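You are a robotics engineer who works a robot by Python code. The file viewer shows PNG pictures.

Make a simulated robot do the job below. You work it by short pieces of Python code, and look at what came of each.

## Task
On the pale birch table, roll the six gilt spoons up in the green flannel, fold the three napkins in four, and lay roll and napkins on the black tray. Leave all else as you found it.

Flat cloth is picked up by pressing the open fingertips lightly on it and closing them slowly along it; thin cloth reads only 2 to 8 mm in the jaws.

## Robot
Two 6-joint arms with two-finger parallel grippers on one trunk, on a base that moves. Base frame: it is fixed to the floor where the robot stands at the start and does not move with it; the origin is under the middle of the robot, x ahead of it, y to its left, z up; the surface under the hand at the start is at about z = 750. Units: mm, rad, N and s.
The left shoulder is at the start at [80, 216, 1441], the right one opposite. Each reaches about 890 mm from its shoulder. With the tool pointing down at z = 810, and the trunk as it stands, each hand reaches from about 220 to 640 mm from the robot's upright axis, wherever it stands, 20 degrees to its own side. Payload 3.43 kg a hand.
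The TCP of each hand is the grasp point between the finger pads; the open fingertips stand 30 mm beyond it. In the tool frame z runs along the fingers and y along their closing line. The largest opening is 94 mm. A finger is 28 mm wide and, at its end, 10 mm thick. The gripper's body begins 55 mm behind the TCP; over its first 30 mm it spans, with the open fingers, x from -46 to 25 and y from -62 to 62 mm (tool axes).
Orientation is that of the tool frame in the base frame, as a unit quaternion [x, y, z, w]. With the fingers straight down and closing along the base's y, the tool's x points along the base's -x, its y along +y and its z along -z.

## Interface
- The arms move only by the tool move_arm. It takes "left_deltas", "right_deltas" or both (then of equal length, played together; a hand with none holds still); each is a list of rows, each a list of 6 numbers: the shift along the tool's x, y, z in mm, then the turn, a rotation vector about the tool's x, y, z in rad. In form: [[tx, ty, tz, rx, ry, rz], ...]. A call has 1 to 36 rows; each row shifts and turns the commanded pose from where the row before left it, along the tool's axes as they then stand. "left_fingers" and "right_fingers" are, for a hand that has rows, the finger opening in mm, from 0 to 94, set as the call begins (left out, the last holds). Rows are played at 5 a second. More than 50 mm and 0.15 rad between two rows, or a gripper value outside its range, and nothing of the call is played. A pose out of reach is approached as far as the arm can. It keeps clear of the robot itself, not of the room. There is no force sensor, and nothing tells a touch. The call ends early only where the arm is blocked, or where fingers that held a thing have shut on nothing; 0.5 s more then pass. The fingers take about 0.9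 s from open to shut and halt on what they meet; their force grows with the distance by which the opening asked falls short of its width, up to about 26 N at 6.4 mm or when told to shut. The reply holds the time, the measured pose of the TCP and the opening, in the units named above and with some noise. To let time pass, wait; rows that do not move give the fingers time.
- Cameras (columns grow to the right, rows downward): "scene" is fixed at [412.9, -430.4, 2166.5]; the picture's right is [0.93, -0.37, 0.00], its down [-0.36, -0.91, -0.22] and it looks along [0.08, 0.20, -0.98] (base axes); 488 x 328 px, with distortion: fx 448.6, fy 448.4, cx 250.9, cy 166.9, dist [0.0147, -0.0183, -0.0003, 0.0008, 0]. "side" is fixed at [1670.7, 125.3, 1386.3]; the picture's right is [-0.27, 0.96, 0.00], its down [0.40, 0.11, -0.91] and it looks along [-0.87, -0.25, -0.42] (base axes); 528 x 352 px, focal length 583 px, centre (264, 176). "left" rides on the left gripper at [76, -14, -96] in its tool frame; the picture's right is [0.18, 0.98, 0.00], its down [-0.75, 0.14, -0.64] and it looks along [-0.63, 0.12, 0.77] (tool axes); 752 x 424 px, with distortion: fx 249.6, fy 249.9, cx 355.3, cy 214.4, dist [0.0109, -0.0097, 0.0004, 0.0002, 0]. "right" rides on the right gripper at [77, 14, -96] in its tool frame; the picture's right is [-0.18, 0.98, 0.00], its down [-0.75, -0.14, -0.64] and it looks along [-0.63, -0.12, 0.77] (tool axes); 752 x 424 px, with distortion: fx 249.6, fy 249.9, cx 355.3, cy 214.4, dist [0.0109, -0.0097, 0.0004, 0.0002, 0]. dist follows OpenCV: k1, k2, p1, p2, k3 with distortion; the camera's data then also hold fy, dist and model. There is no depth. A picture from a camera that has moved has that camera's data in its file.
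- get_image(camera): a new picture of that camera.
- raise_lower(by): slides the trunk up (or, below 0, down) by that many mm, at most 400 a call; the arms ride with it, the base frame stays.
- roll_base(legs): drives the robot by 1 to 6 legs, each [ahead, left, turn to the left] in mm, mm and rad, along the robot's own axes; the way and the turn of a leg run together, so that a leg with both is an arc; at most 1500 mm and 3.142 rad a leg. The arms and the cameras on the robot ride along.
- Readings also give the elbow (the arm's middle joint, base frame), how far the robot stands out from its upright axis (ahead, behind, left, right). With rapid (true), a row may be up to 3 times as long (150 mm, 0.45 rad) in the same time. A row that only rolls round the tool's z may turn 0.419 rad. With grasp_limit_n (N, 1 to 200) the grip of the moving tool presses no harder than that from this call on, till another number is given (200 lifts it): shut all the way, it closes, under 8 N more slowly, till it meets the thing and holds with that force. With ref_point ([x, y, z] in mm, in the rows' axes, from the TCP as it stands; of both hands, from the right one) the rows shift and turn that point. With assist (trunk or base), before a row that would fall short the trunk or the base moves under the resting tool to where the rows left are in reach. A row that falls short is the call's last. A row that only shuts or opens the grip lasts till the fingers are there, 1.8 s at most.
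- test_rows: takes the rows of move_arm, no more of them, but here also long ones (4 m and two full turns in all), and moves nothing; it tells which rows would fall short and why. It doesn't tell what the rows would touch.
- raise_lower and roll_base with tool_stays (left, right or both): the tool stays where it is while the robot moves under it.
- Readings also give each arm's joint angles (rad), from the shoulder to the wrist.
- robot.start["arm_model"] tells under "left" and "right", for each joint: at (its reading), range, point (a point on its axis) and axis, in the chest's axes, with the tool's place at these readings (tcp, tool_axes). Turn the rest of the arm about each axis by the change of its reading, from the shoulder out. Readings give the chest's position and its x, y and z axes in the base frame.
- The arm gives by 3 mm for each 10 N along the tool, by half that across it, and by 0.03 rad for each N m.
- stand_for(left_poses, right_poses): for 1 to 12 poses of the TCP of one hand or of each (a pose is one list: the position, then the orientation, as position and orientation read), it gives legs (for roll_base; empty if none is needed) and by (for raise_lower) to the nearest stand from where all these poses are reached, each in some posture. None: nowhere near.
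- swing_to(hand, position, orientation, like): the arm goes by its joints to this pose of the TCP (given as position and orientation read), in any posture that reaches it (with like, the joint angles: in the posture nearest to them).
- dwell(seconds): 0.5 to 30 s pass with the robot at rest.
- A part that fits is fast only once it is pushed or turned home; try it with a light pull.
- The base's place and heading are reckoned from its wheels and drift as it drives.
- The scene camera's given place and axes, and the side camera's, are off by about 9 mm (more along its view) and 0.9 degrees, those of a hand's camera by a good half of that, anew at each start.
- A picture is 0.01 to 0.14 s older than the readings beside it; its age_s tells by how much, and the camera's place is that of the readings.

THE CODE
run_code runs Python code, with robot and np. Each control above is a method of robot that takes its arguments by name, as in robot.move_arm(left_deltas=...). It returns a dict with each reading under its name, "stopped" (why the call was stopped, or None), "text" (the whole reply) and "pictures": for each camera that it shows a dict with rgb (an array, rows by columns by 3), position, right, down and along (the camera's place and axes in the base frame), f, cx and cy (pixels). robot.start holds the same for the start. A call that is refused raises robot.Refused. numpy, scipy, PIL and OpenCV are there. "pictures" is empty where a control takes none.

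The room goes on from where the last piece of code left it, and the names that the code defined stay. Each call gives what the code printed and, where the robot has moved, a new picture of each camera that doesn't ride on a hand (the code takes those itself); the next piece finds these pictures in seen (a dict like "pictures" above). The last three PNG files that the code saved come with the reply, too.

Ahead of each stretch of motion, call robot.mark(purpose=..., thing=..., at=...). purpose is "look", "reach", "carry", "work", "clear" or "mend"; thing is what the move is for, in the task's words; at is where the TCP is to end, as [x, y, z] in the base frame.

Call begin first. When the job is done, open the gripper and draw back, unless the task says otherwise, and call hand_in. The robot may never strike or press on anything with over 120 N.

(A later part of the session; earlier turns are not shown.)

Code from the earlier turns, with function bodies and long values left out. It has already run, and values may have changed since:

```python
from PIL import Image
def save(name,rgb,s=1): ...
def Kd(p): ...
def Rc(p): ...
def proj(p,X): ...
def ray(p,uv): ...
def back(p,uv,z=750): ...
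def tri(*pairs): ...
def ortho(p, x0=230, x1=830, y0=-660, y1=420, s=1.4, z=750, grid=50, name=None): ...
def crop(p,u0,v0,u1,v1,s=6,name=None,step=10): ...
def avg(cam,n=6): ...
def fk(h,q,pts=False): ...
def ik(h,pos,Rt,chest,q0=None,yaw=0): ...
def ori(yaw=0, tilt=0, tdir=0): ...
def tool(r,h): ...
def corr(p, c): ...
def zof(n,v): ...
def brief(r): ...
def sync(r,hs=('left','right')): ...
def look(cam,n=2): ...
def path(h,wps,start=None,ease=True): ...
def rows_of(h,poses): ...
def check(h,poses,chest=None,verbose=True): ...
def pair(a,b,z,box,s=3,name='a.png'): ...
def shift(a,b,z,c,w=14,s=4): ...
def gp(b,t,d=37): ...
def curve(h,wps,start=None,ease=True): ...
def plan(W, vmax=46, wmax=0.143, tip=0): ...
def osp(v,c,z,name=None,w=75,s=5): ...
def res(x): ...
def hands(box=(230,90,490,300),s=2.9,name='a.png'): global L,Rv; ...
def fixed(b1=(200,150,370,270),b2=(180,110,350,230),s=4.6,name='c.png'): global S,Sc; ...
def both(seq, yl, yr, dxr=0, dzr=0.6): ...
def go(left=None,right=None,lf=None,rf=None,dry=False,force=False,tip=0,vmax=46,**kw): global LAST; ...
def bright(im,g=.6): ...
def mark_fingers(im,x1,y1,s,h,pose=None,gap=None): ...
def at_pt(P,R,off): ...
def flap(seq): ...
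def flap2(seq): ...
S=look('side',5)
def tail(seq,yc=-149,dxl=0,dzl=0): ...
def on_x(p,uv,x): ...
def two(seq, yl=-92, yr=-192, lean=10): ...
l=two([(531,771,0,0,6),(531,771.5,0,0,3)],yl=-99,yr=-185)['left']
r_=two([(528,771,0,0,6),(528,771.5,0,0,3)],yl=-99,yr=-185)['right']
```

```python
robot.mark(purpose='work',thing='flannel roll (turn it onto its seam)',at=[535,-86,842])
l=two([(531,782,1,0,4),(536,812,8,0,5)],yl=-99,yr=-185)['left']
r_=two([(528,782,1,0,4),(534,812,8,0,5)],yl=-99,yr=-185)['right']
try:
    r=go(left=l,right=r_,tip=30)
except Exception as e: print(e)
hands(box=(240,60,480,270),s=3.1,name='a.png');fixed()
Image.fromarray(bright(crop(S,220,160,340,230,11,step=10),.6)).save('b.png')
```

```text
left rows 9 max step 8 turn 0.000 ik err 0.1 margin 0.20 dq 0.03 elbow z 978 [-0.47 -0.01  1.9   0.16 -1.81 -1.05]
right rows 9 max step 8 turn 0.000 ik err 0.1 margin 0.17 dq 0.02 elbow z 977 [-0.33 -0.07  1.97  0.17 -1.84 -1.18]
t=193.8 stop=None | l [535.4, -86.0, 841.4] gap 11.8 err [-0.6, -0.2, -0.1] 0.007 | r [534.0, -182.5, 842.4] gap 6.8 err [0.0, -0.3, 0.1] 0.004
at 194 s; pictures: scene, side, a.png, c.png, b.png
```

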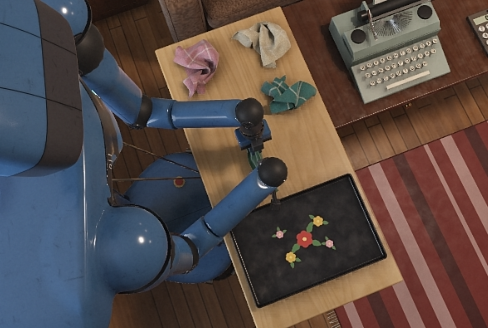

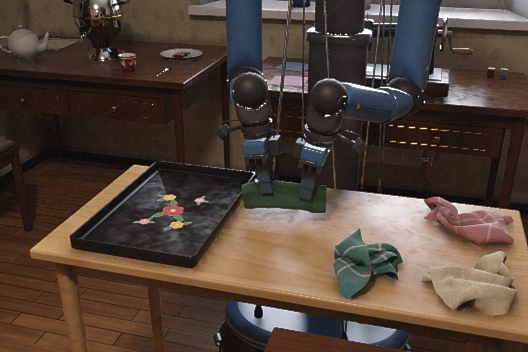

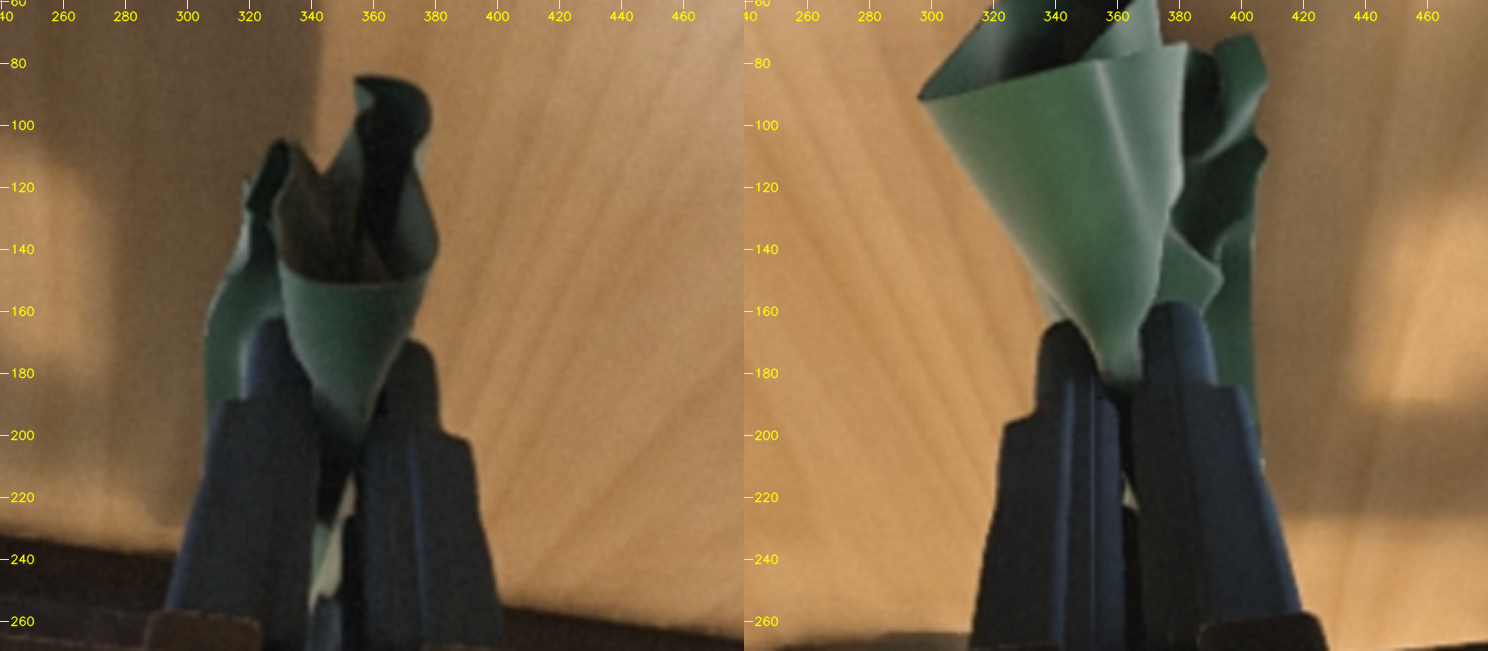

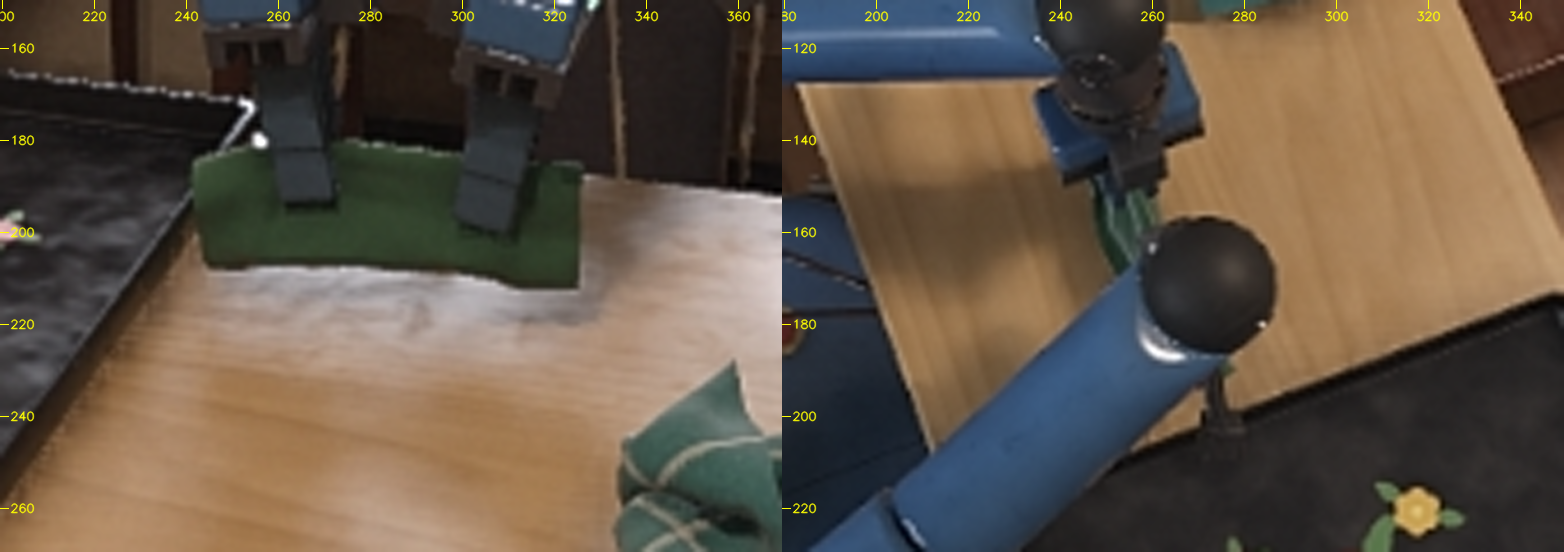

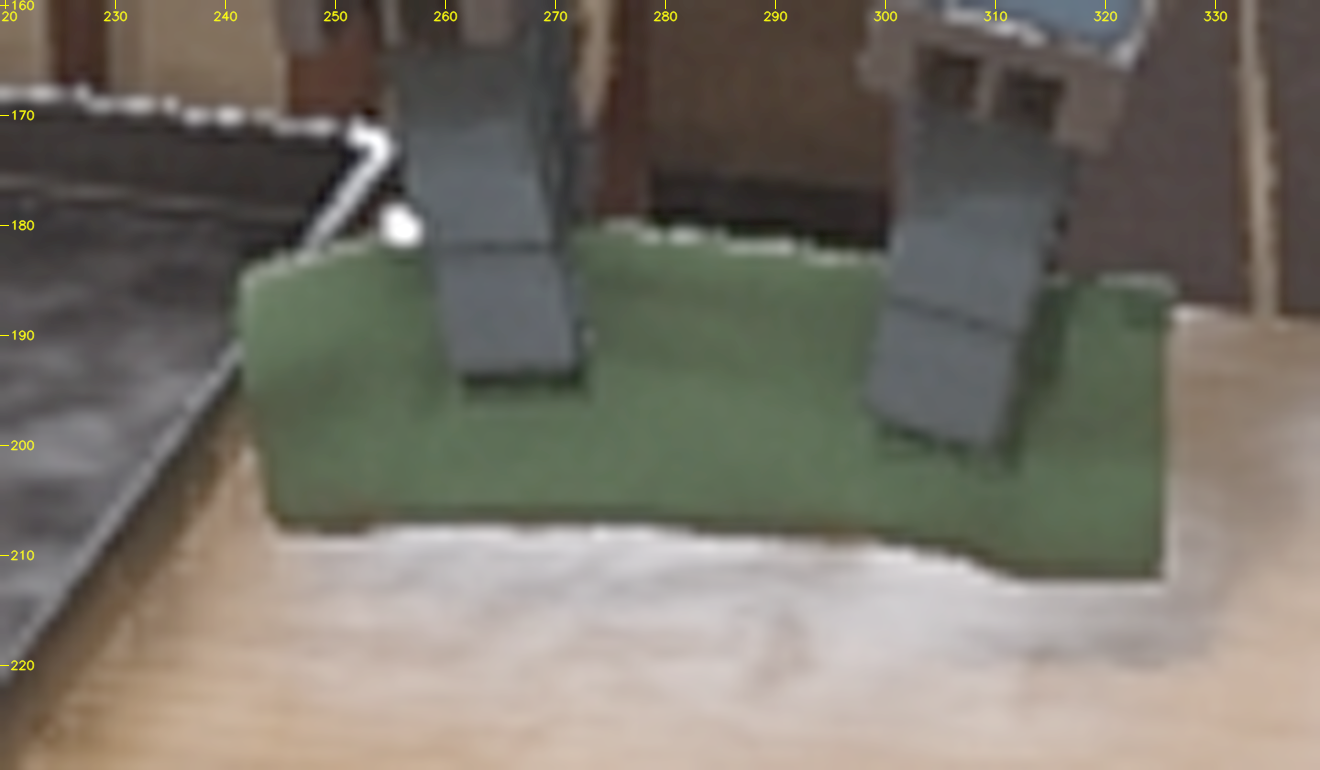

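```python
print(on_x(S,(285,208),535),on_x(S,(285,181),535),on_x(S,(320,212),535))
seq=[(528,796,10,4,3),(506,783,10,9,3),(482,776,10,15,3),(462,771,10,21,3)]
l=two(seq,yl=-99,yr=-185)['left'];r_=two([(s[0]-2,)+s[1:] for s in seq],yl=-99,yr=-185)['right']
robot.mark(purpose='work',thing='flannel roll (turn it onto its seam)',at=[452,-84,799])
try:
    r=go(left=l,right=r_,tip=30)
except Exception as e: print(e)
hands(box=(240,60,480,270),s=3.1,name='a.png');fixed()
Image.fromarray(bright(crop(S,220,160,340,230,11,step=10),.6)).save('b.png')
```

```text
[ 535.         -136.56068085  775.11576516] [ 535.         -137.57348818  842.67940381] [535.         -56.10697766 776.42396073]
left rows 12 max step 10 turn 0.043 ik err 0.2 margin 0.22 dq 0.06 elbow z 977 [-0.8  -0.39  2.06 -0.14 -1.29 -0.79]
right rows 12 max step 10 turn 0.043 ik err 0.2 margin 0.19 dq 0.07 elbow z 977 [-0.63 -0.49  2.12 -0.07 -1.24 -0.96]
t=196.7 stop=None | l [451.1, -84.1, 798.4] gap 11.8 err [-0.3, -0.3, -0.2] 0.003 | r [449.8, -180.1, 799.6] gap 6.5 err [0.4, 0.1, 0.2] 0.003
at 197 s; pictures: scene, side, a.png, c.png, b.png
```

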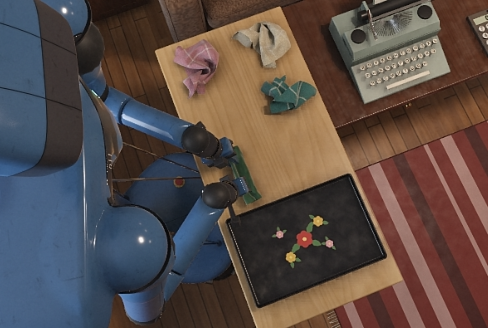

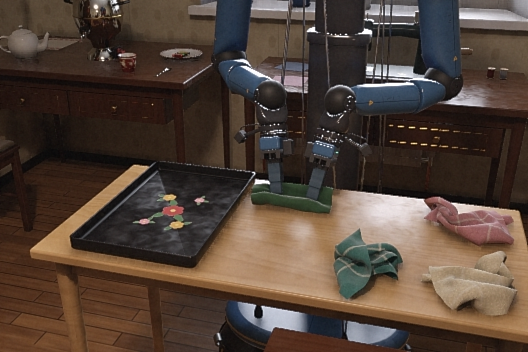

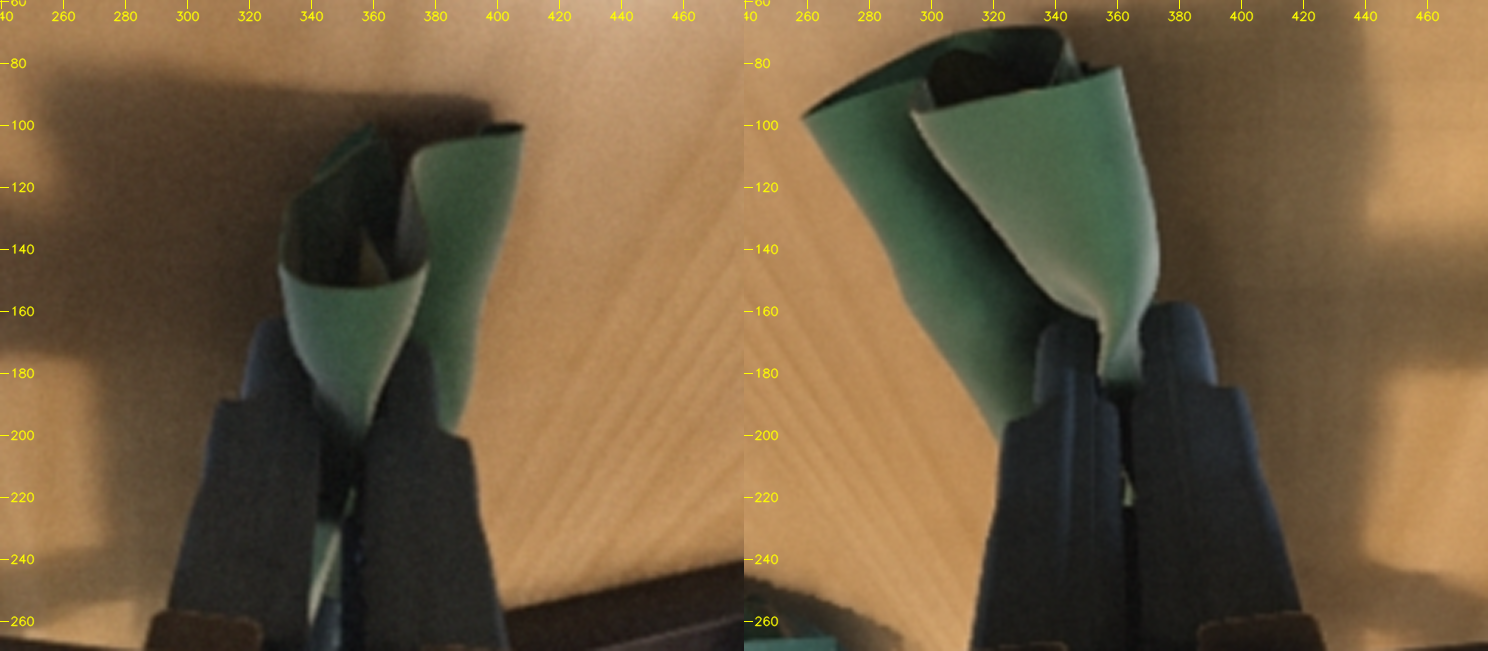

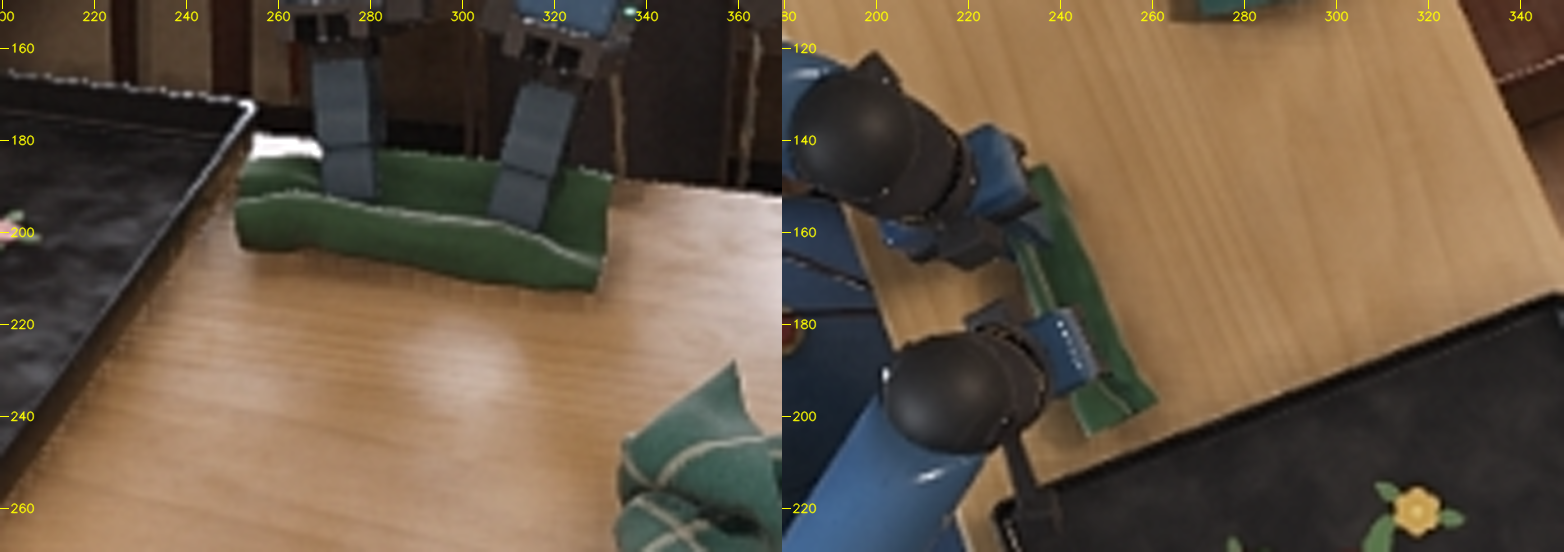

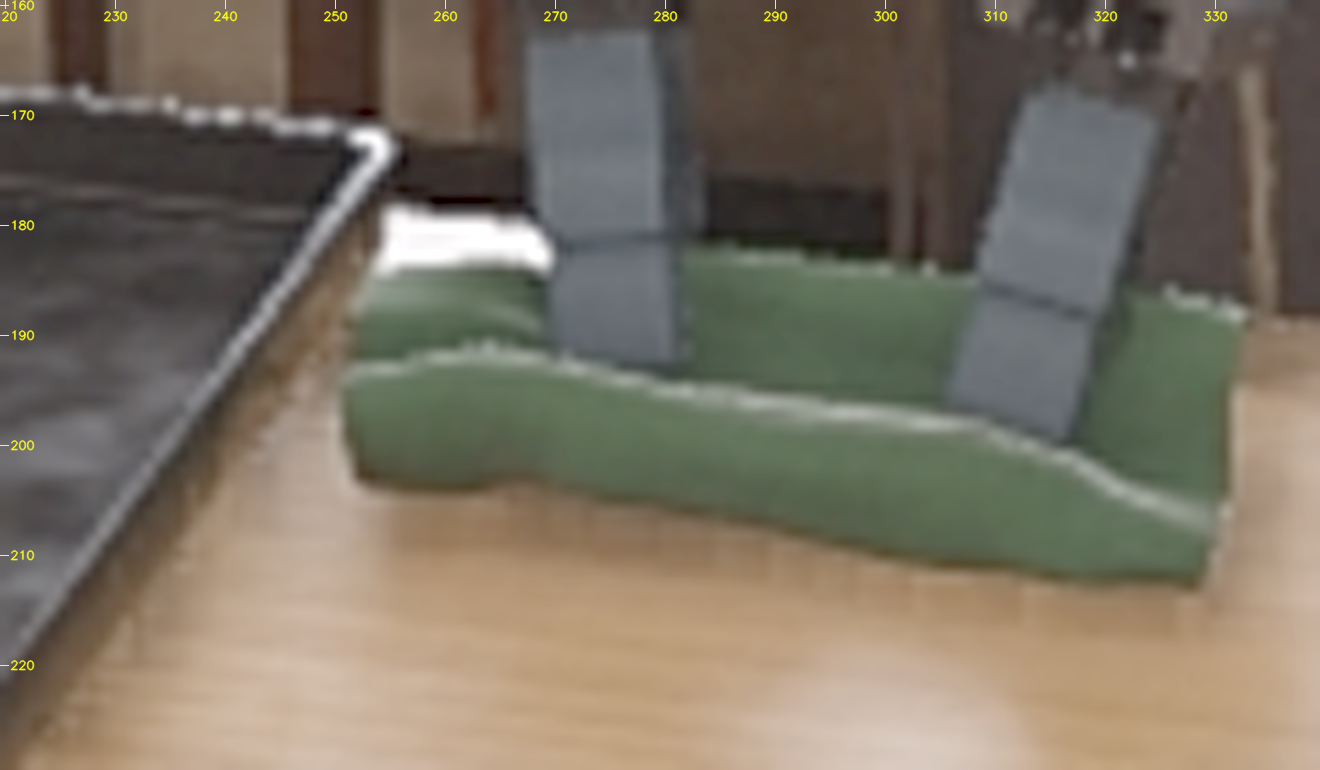

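```python
robot.mark(purpose='clear',thing='flannel roll',at=[440,-70,860])
seq=[(457,771,10,20,3)]
l=two(seq,yl=-99,yr=-185)['left'];r_=two([(s[0]-2,)+s[1:] for s in seq],yl=-99,yr=-185)['right']
r=go(left=l,right=r_,tip=30,lf=26,rf=22,grasp_limit_n=200)
seq=[(449,795,10,17,3),(444,830,10,12,3)]
l=two(seq,yl=-92,yr=-192)['left'];r_=two([(s[0]-2,)+s[1:] for s in seq],yl=-92,yr=-192)['right']
r=go(left=l,right=r_,tip=30)
hands(box=(240,30,480,270),s=3.1,name='a.png');fixed()
Image.fromarray(bright(crop(S,220,160,340,230,11,step=10),.6)).save('b.png')
```

```text
t=197.8 stop=None | l [446.6, -83.8, 798.9] gap 25.8 err [-0.3, -0.0, 0.1] 0.003 | r [444.4, -180.4, 799.2] gap 21.5 err [-0.5, -0.2, -0.4] 0.003
left rows 6 max step 15 turn 0.037 ik err 0.2 margin 0.31 dq 0.09 elbow z 988 [-0.73 -0.35  2.25 -0.01 -1.63 -0.87]
right rows 6 max step 15 turn 0.037 ik err 0.2 margin 0.25 dq 0.09 elbow z 997 [-0.55 -0.44  2.32  0.04 -1.61 -1.03]
t=199.5 stop=None | l [437.4, -76.9, 859.4] gap 25.8 err [-0.5, -0.1, 0.5] 0.002 | r [435.0, -187.3, 860.1] gap 21.5 err [-0.9, -0.1, 0.4] 0.006
at 199 s; pictures: scene, side, a.png, c.png, b.png
```

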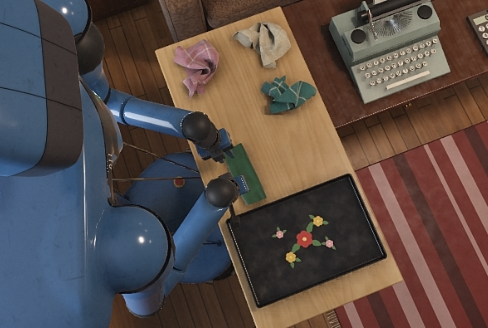

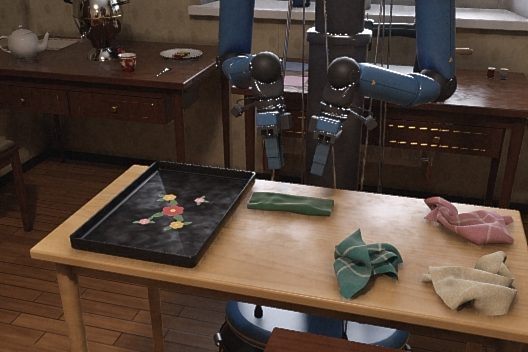

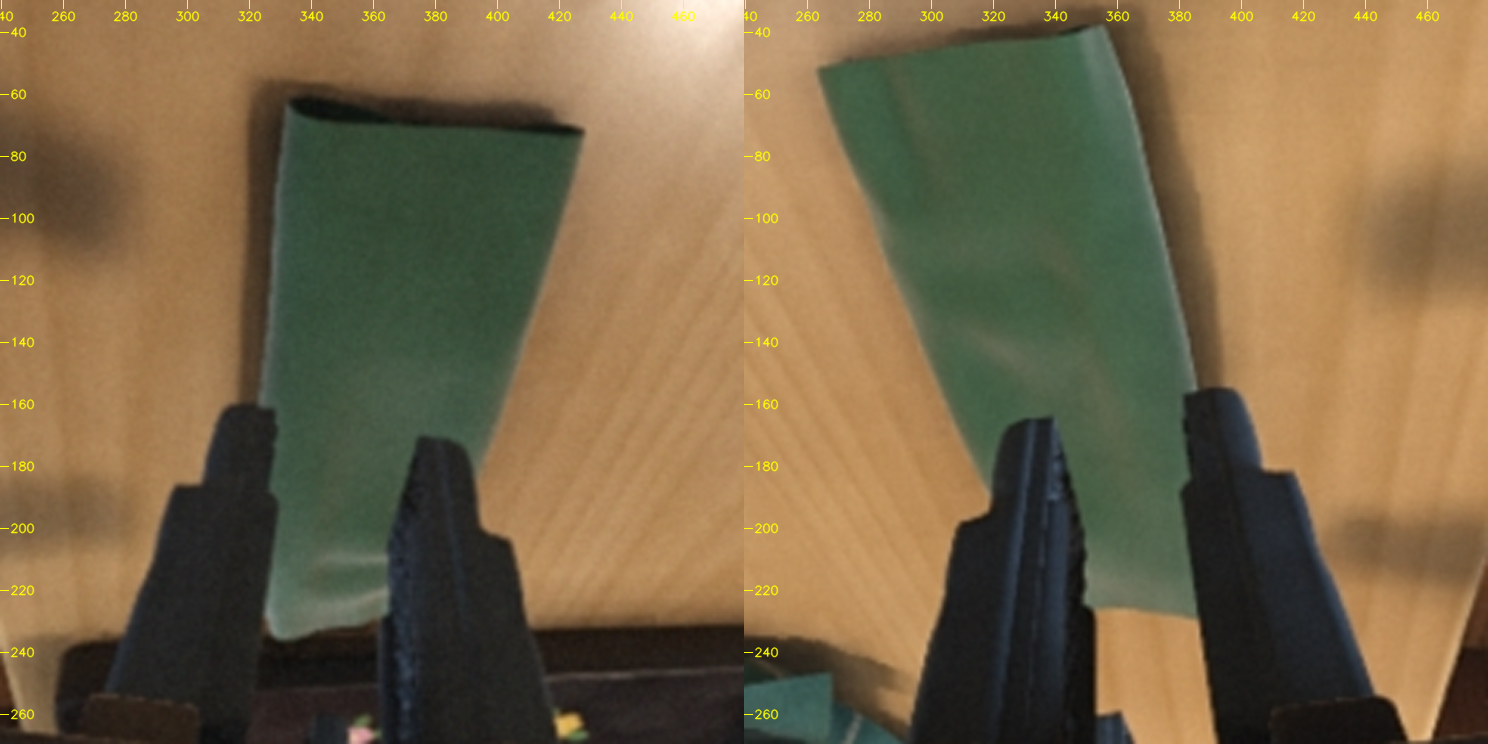

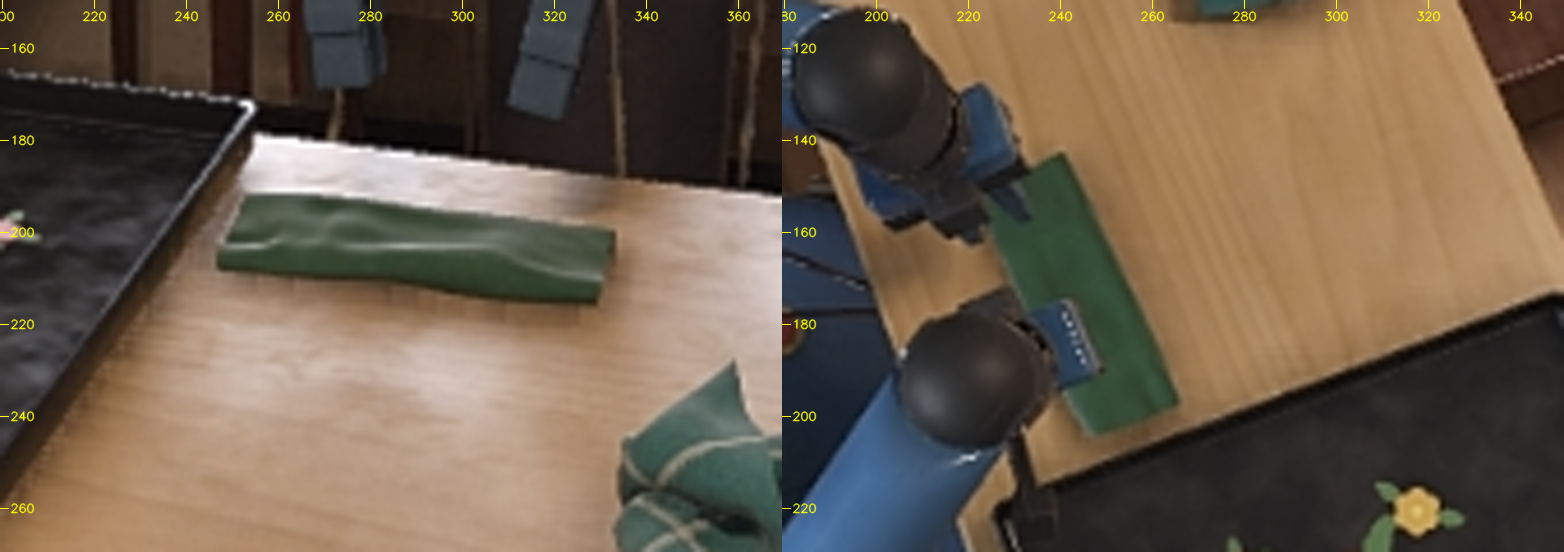

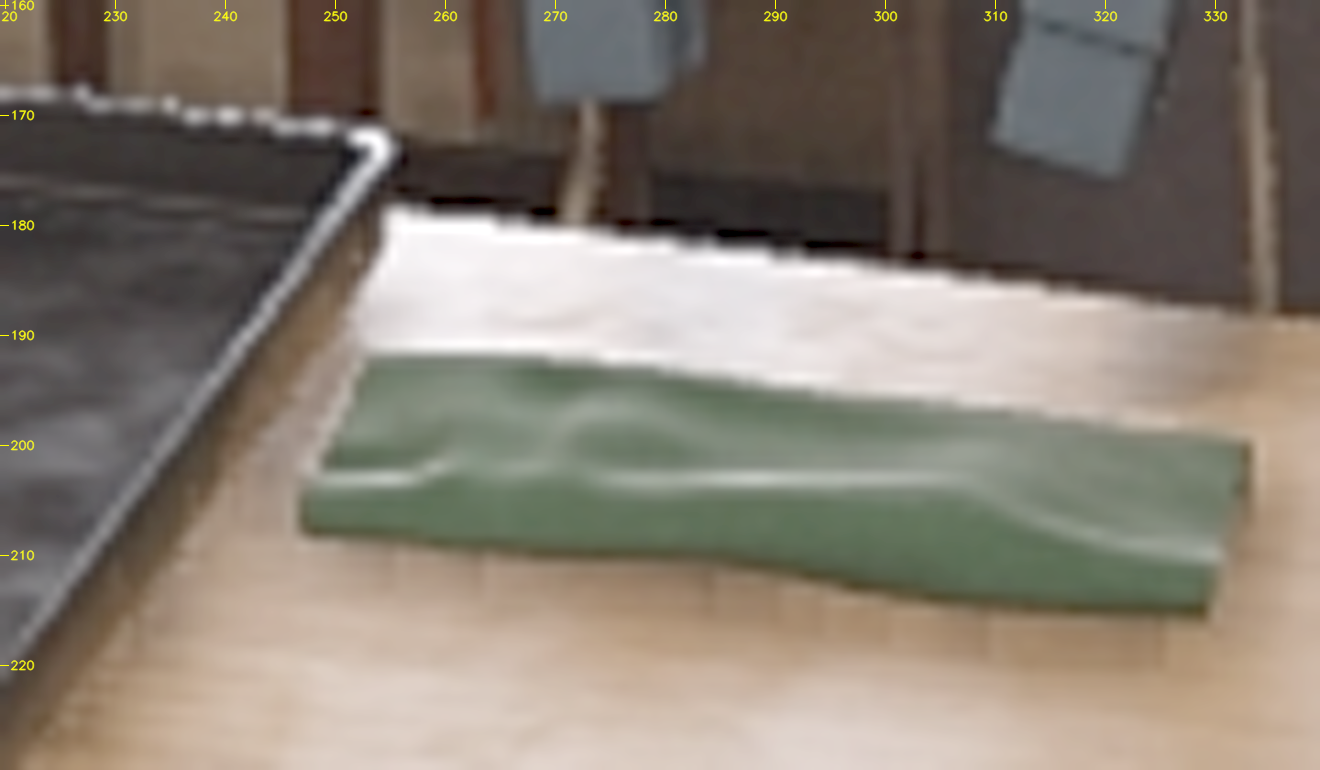

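```python
S=look('side',12);Sc=look('scene',12)
Image.fromarray(crop(S,320,185,528,325,7.4,step=10)).save('a.png')
ortho(Sc,340,830,-280,400,s=2.2,z=760,grid=50,name='b.png')
L=look('left');Rv=look('right')
Image.fromarray(np.vstack([L['rgb'],Rv['rgb']])).save('c.png')
```

```text
at 199 s; pictures: a.png, b.png, c.png
```

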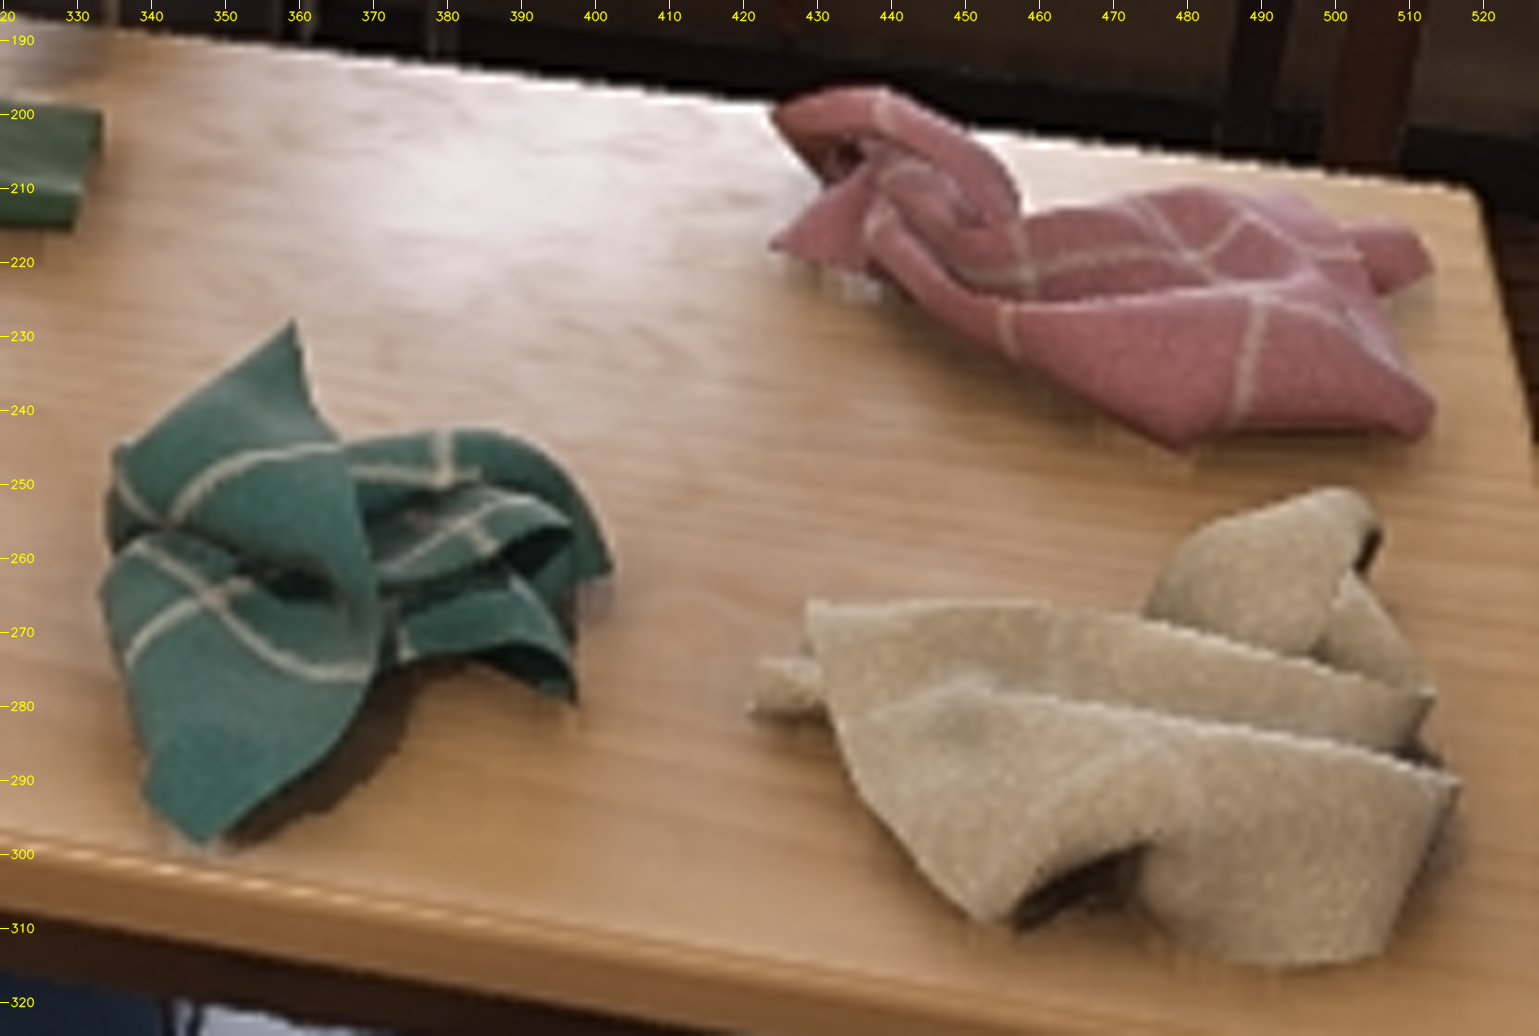

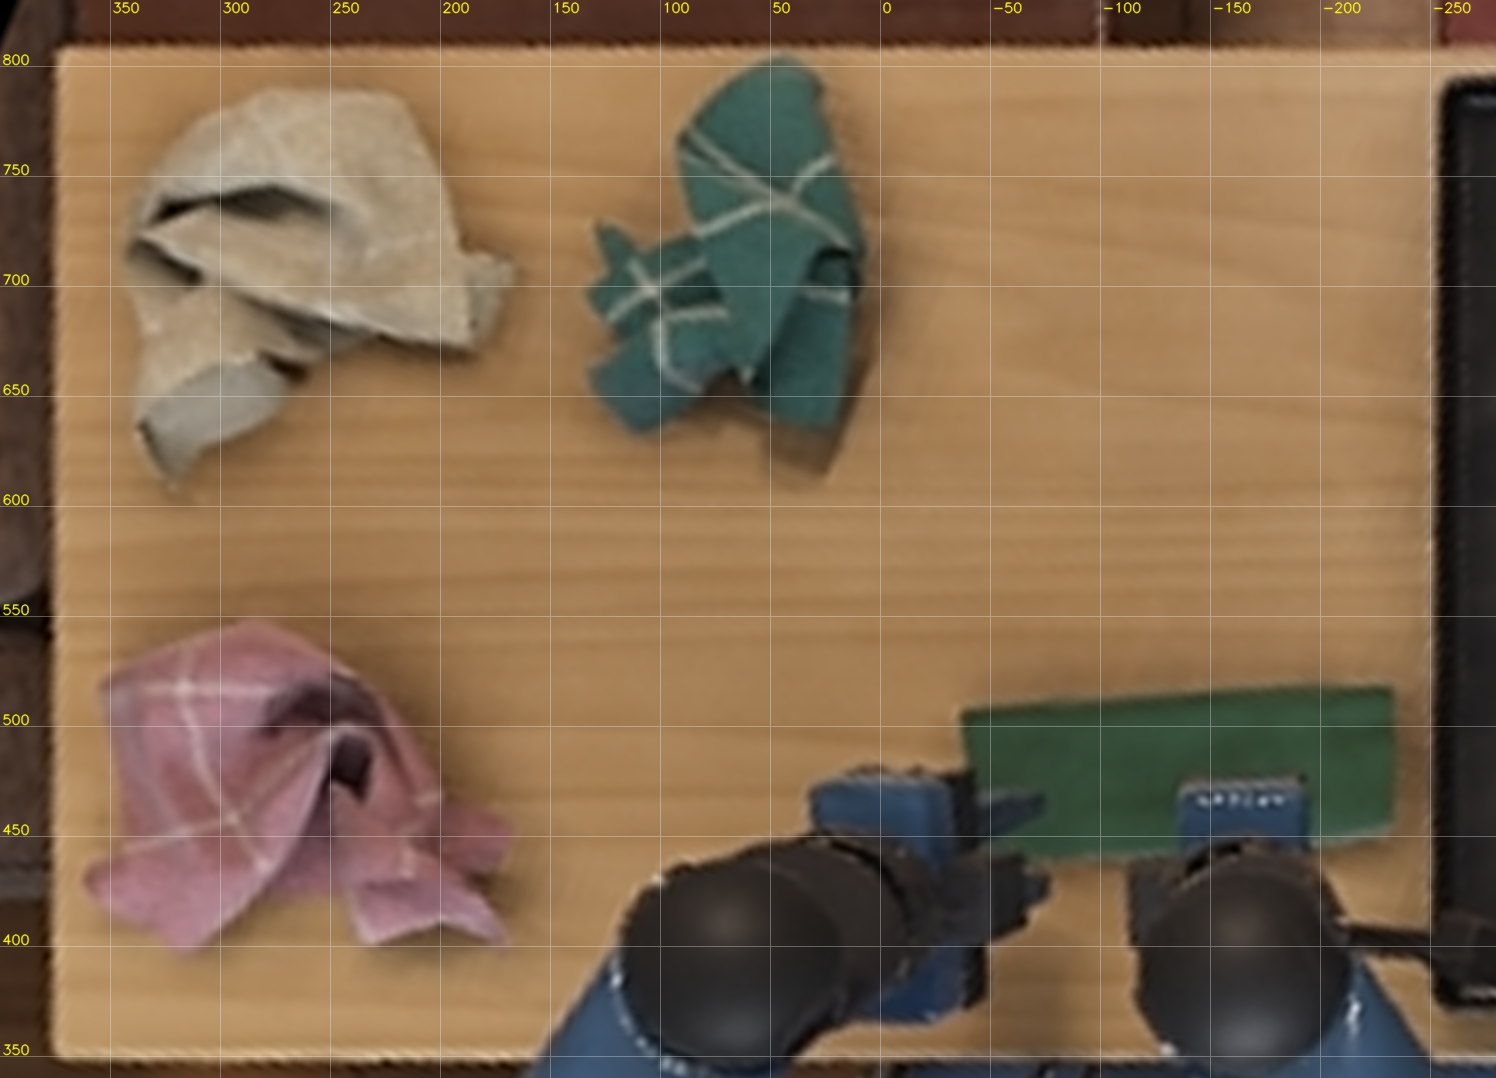

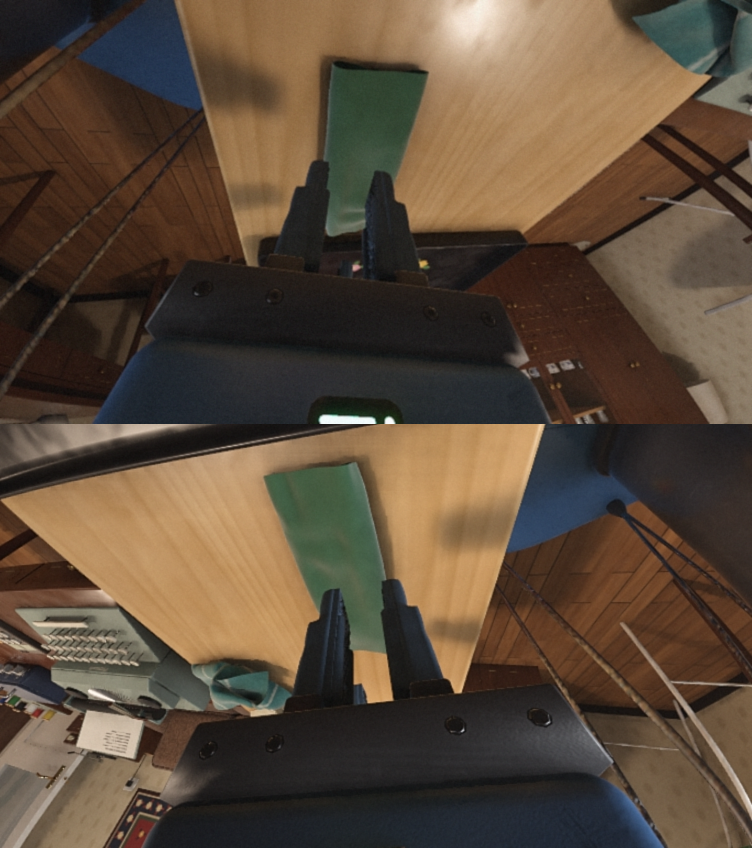

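```python
robot.mark(purpose='reach',thing='teal napkin',at=[655,150,905])
go(left=[([520,20,890],ori(-90,15,0),5),([655,150,905],ori(-90,12,0),7)],right=[([520,-150,890],ori(90,15,0),5),([665,-70,905],ori(90,12,0),7)],lf=50,rf=50)
L=look('left',4);Rv=look('right',4)
Image.fromarray(np.hstack([crop(L,250,60,520,300,2.9,step=20),crop(Rv,200,60,470,300,2.9,step=20)])).save('a.png')
Image.fromarray(np.vstack([L['rgb'],Rv['rgb']])).save('b.png')
```

```text
left rows 12 max step 36 turn 0.051 ik err 0.1 margin 0.15 dq 0.10 elbow z 977 [ 0.11  0.15  1.92  0.02 -1.86 -1.67]
right rows 12 max step 32 turn 0.051 ik err 0.2 margin 0.15 dq 0.10 elbow z 977 [-0.57  0.36  1.62 -0.12 -1.8  -1.03]
t=202.4 stop=None | l [654.4, 150.8, 905.3] gap 49.8 err [-0.6, 0.8, 0.3] 0.006 | r [664.8, -70.1, 905.4] gap 49.5 err [-0.2, -0.1, 0.4] 0.005
at 202 s; pictures: scene, side, a.png, b.png
```

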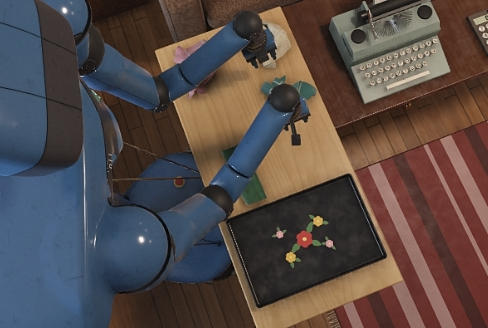

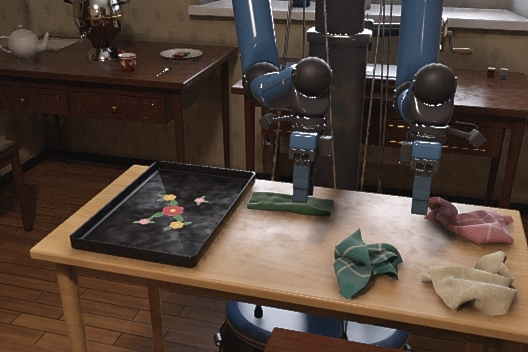

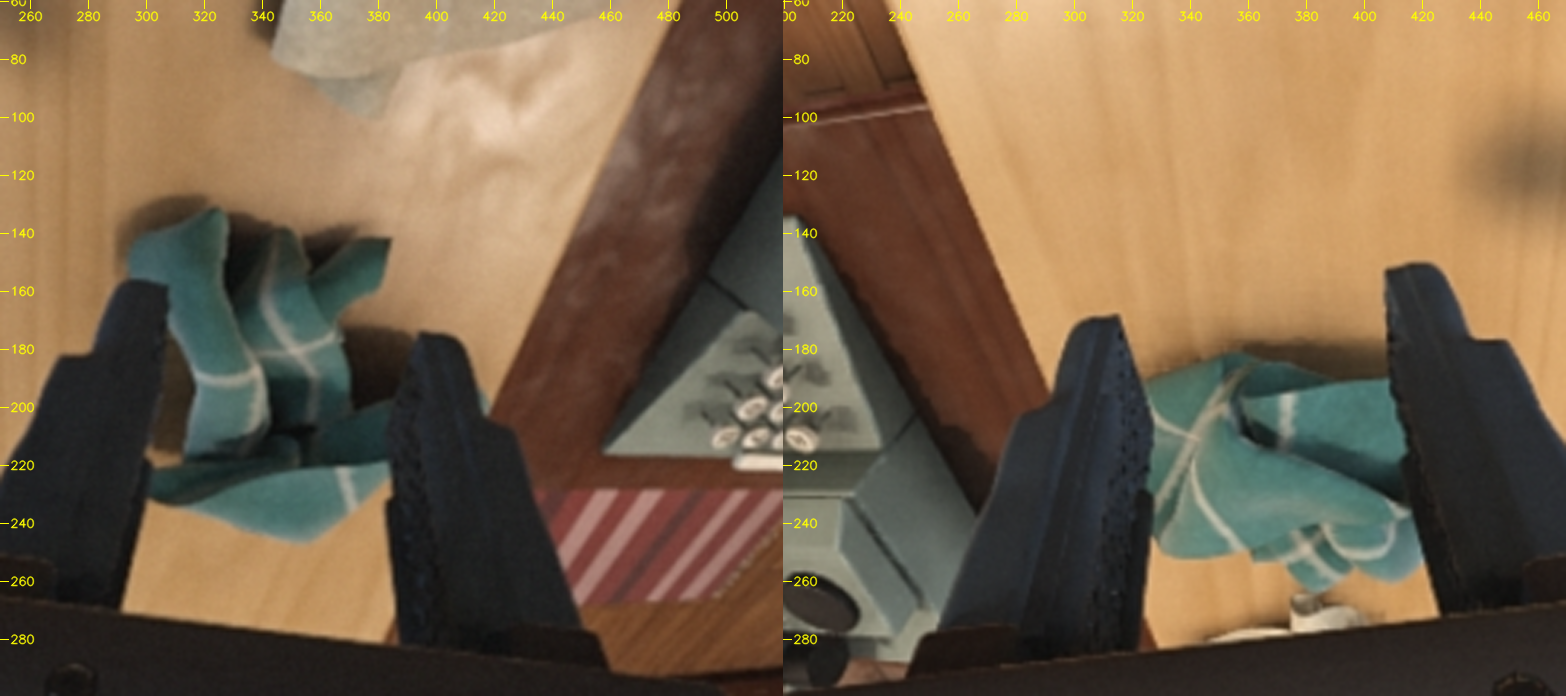

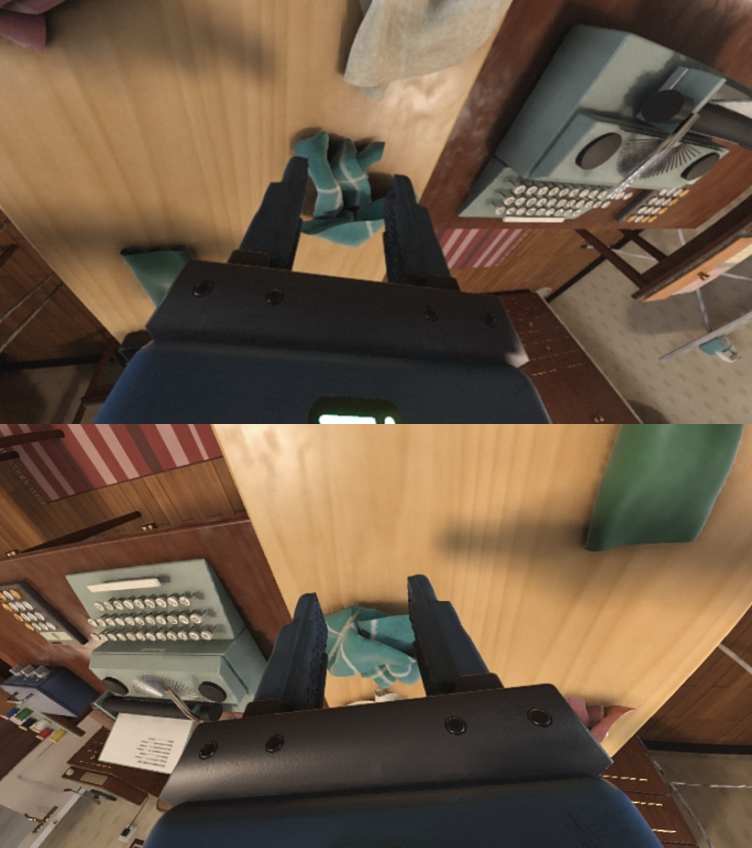

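```python
go(lf=90,rf=90)
L=look('left',10);Rv=look('right',10);S=look('side',10)
Image.fromarray(bright(crop(L,270,115,440,260,7,step=10),.75)).save('a.png')
Image.fromarray(bright(crop(Rv,285,160,465,280,7,step=10),.75)).save('b.png')
Image.fromarray(bright(crop(S,325,220,410,305,11,step=10),.75)).save('c.png')
```

```text
t=203.3 stop=None | l [654.8, 150.3, 905.4] gap 89.8 err [-0.2, 0.3, 0.4] 0.005 | r [665.0, -70.1, 905.1] gap 89.5 err [0.0, -0.1, 0.1] 0.005
at 203 s; pictures: scene, side, a.png, b.png, c.png
```

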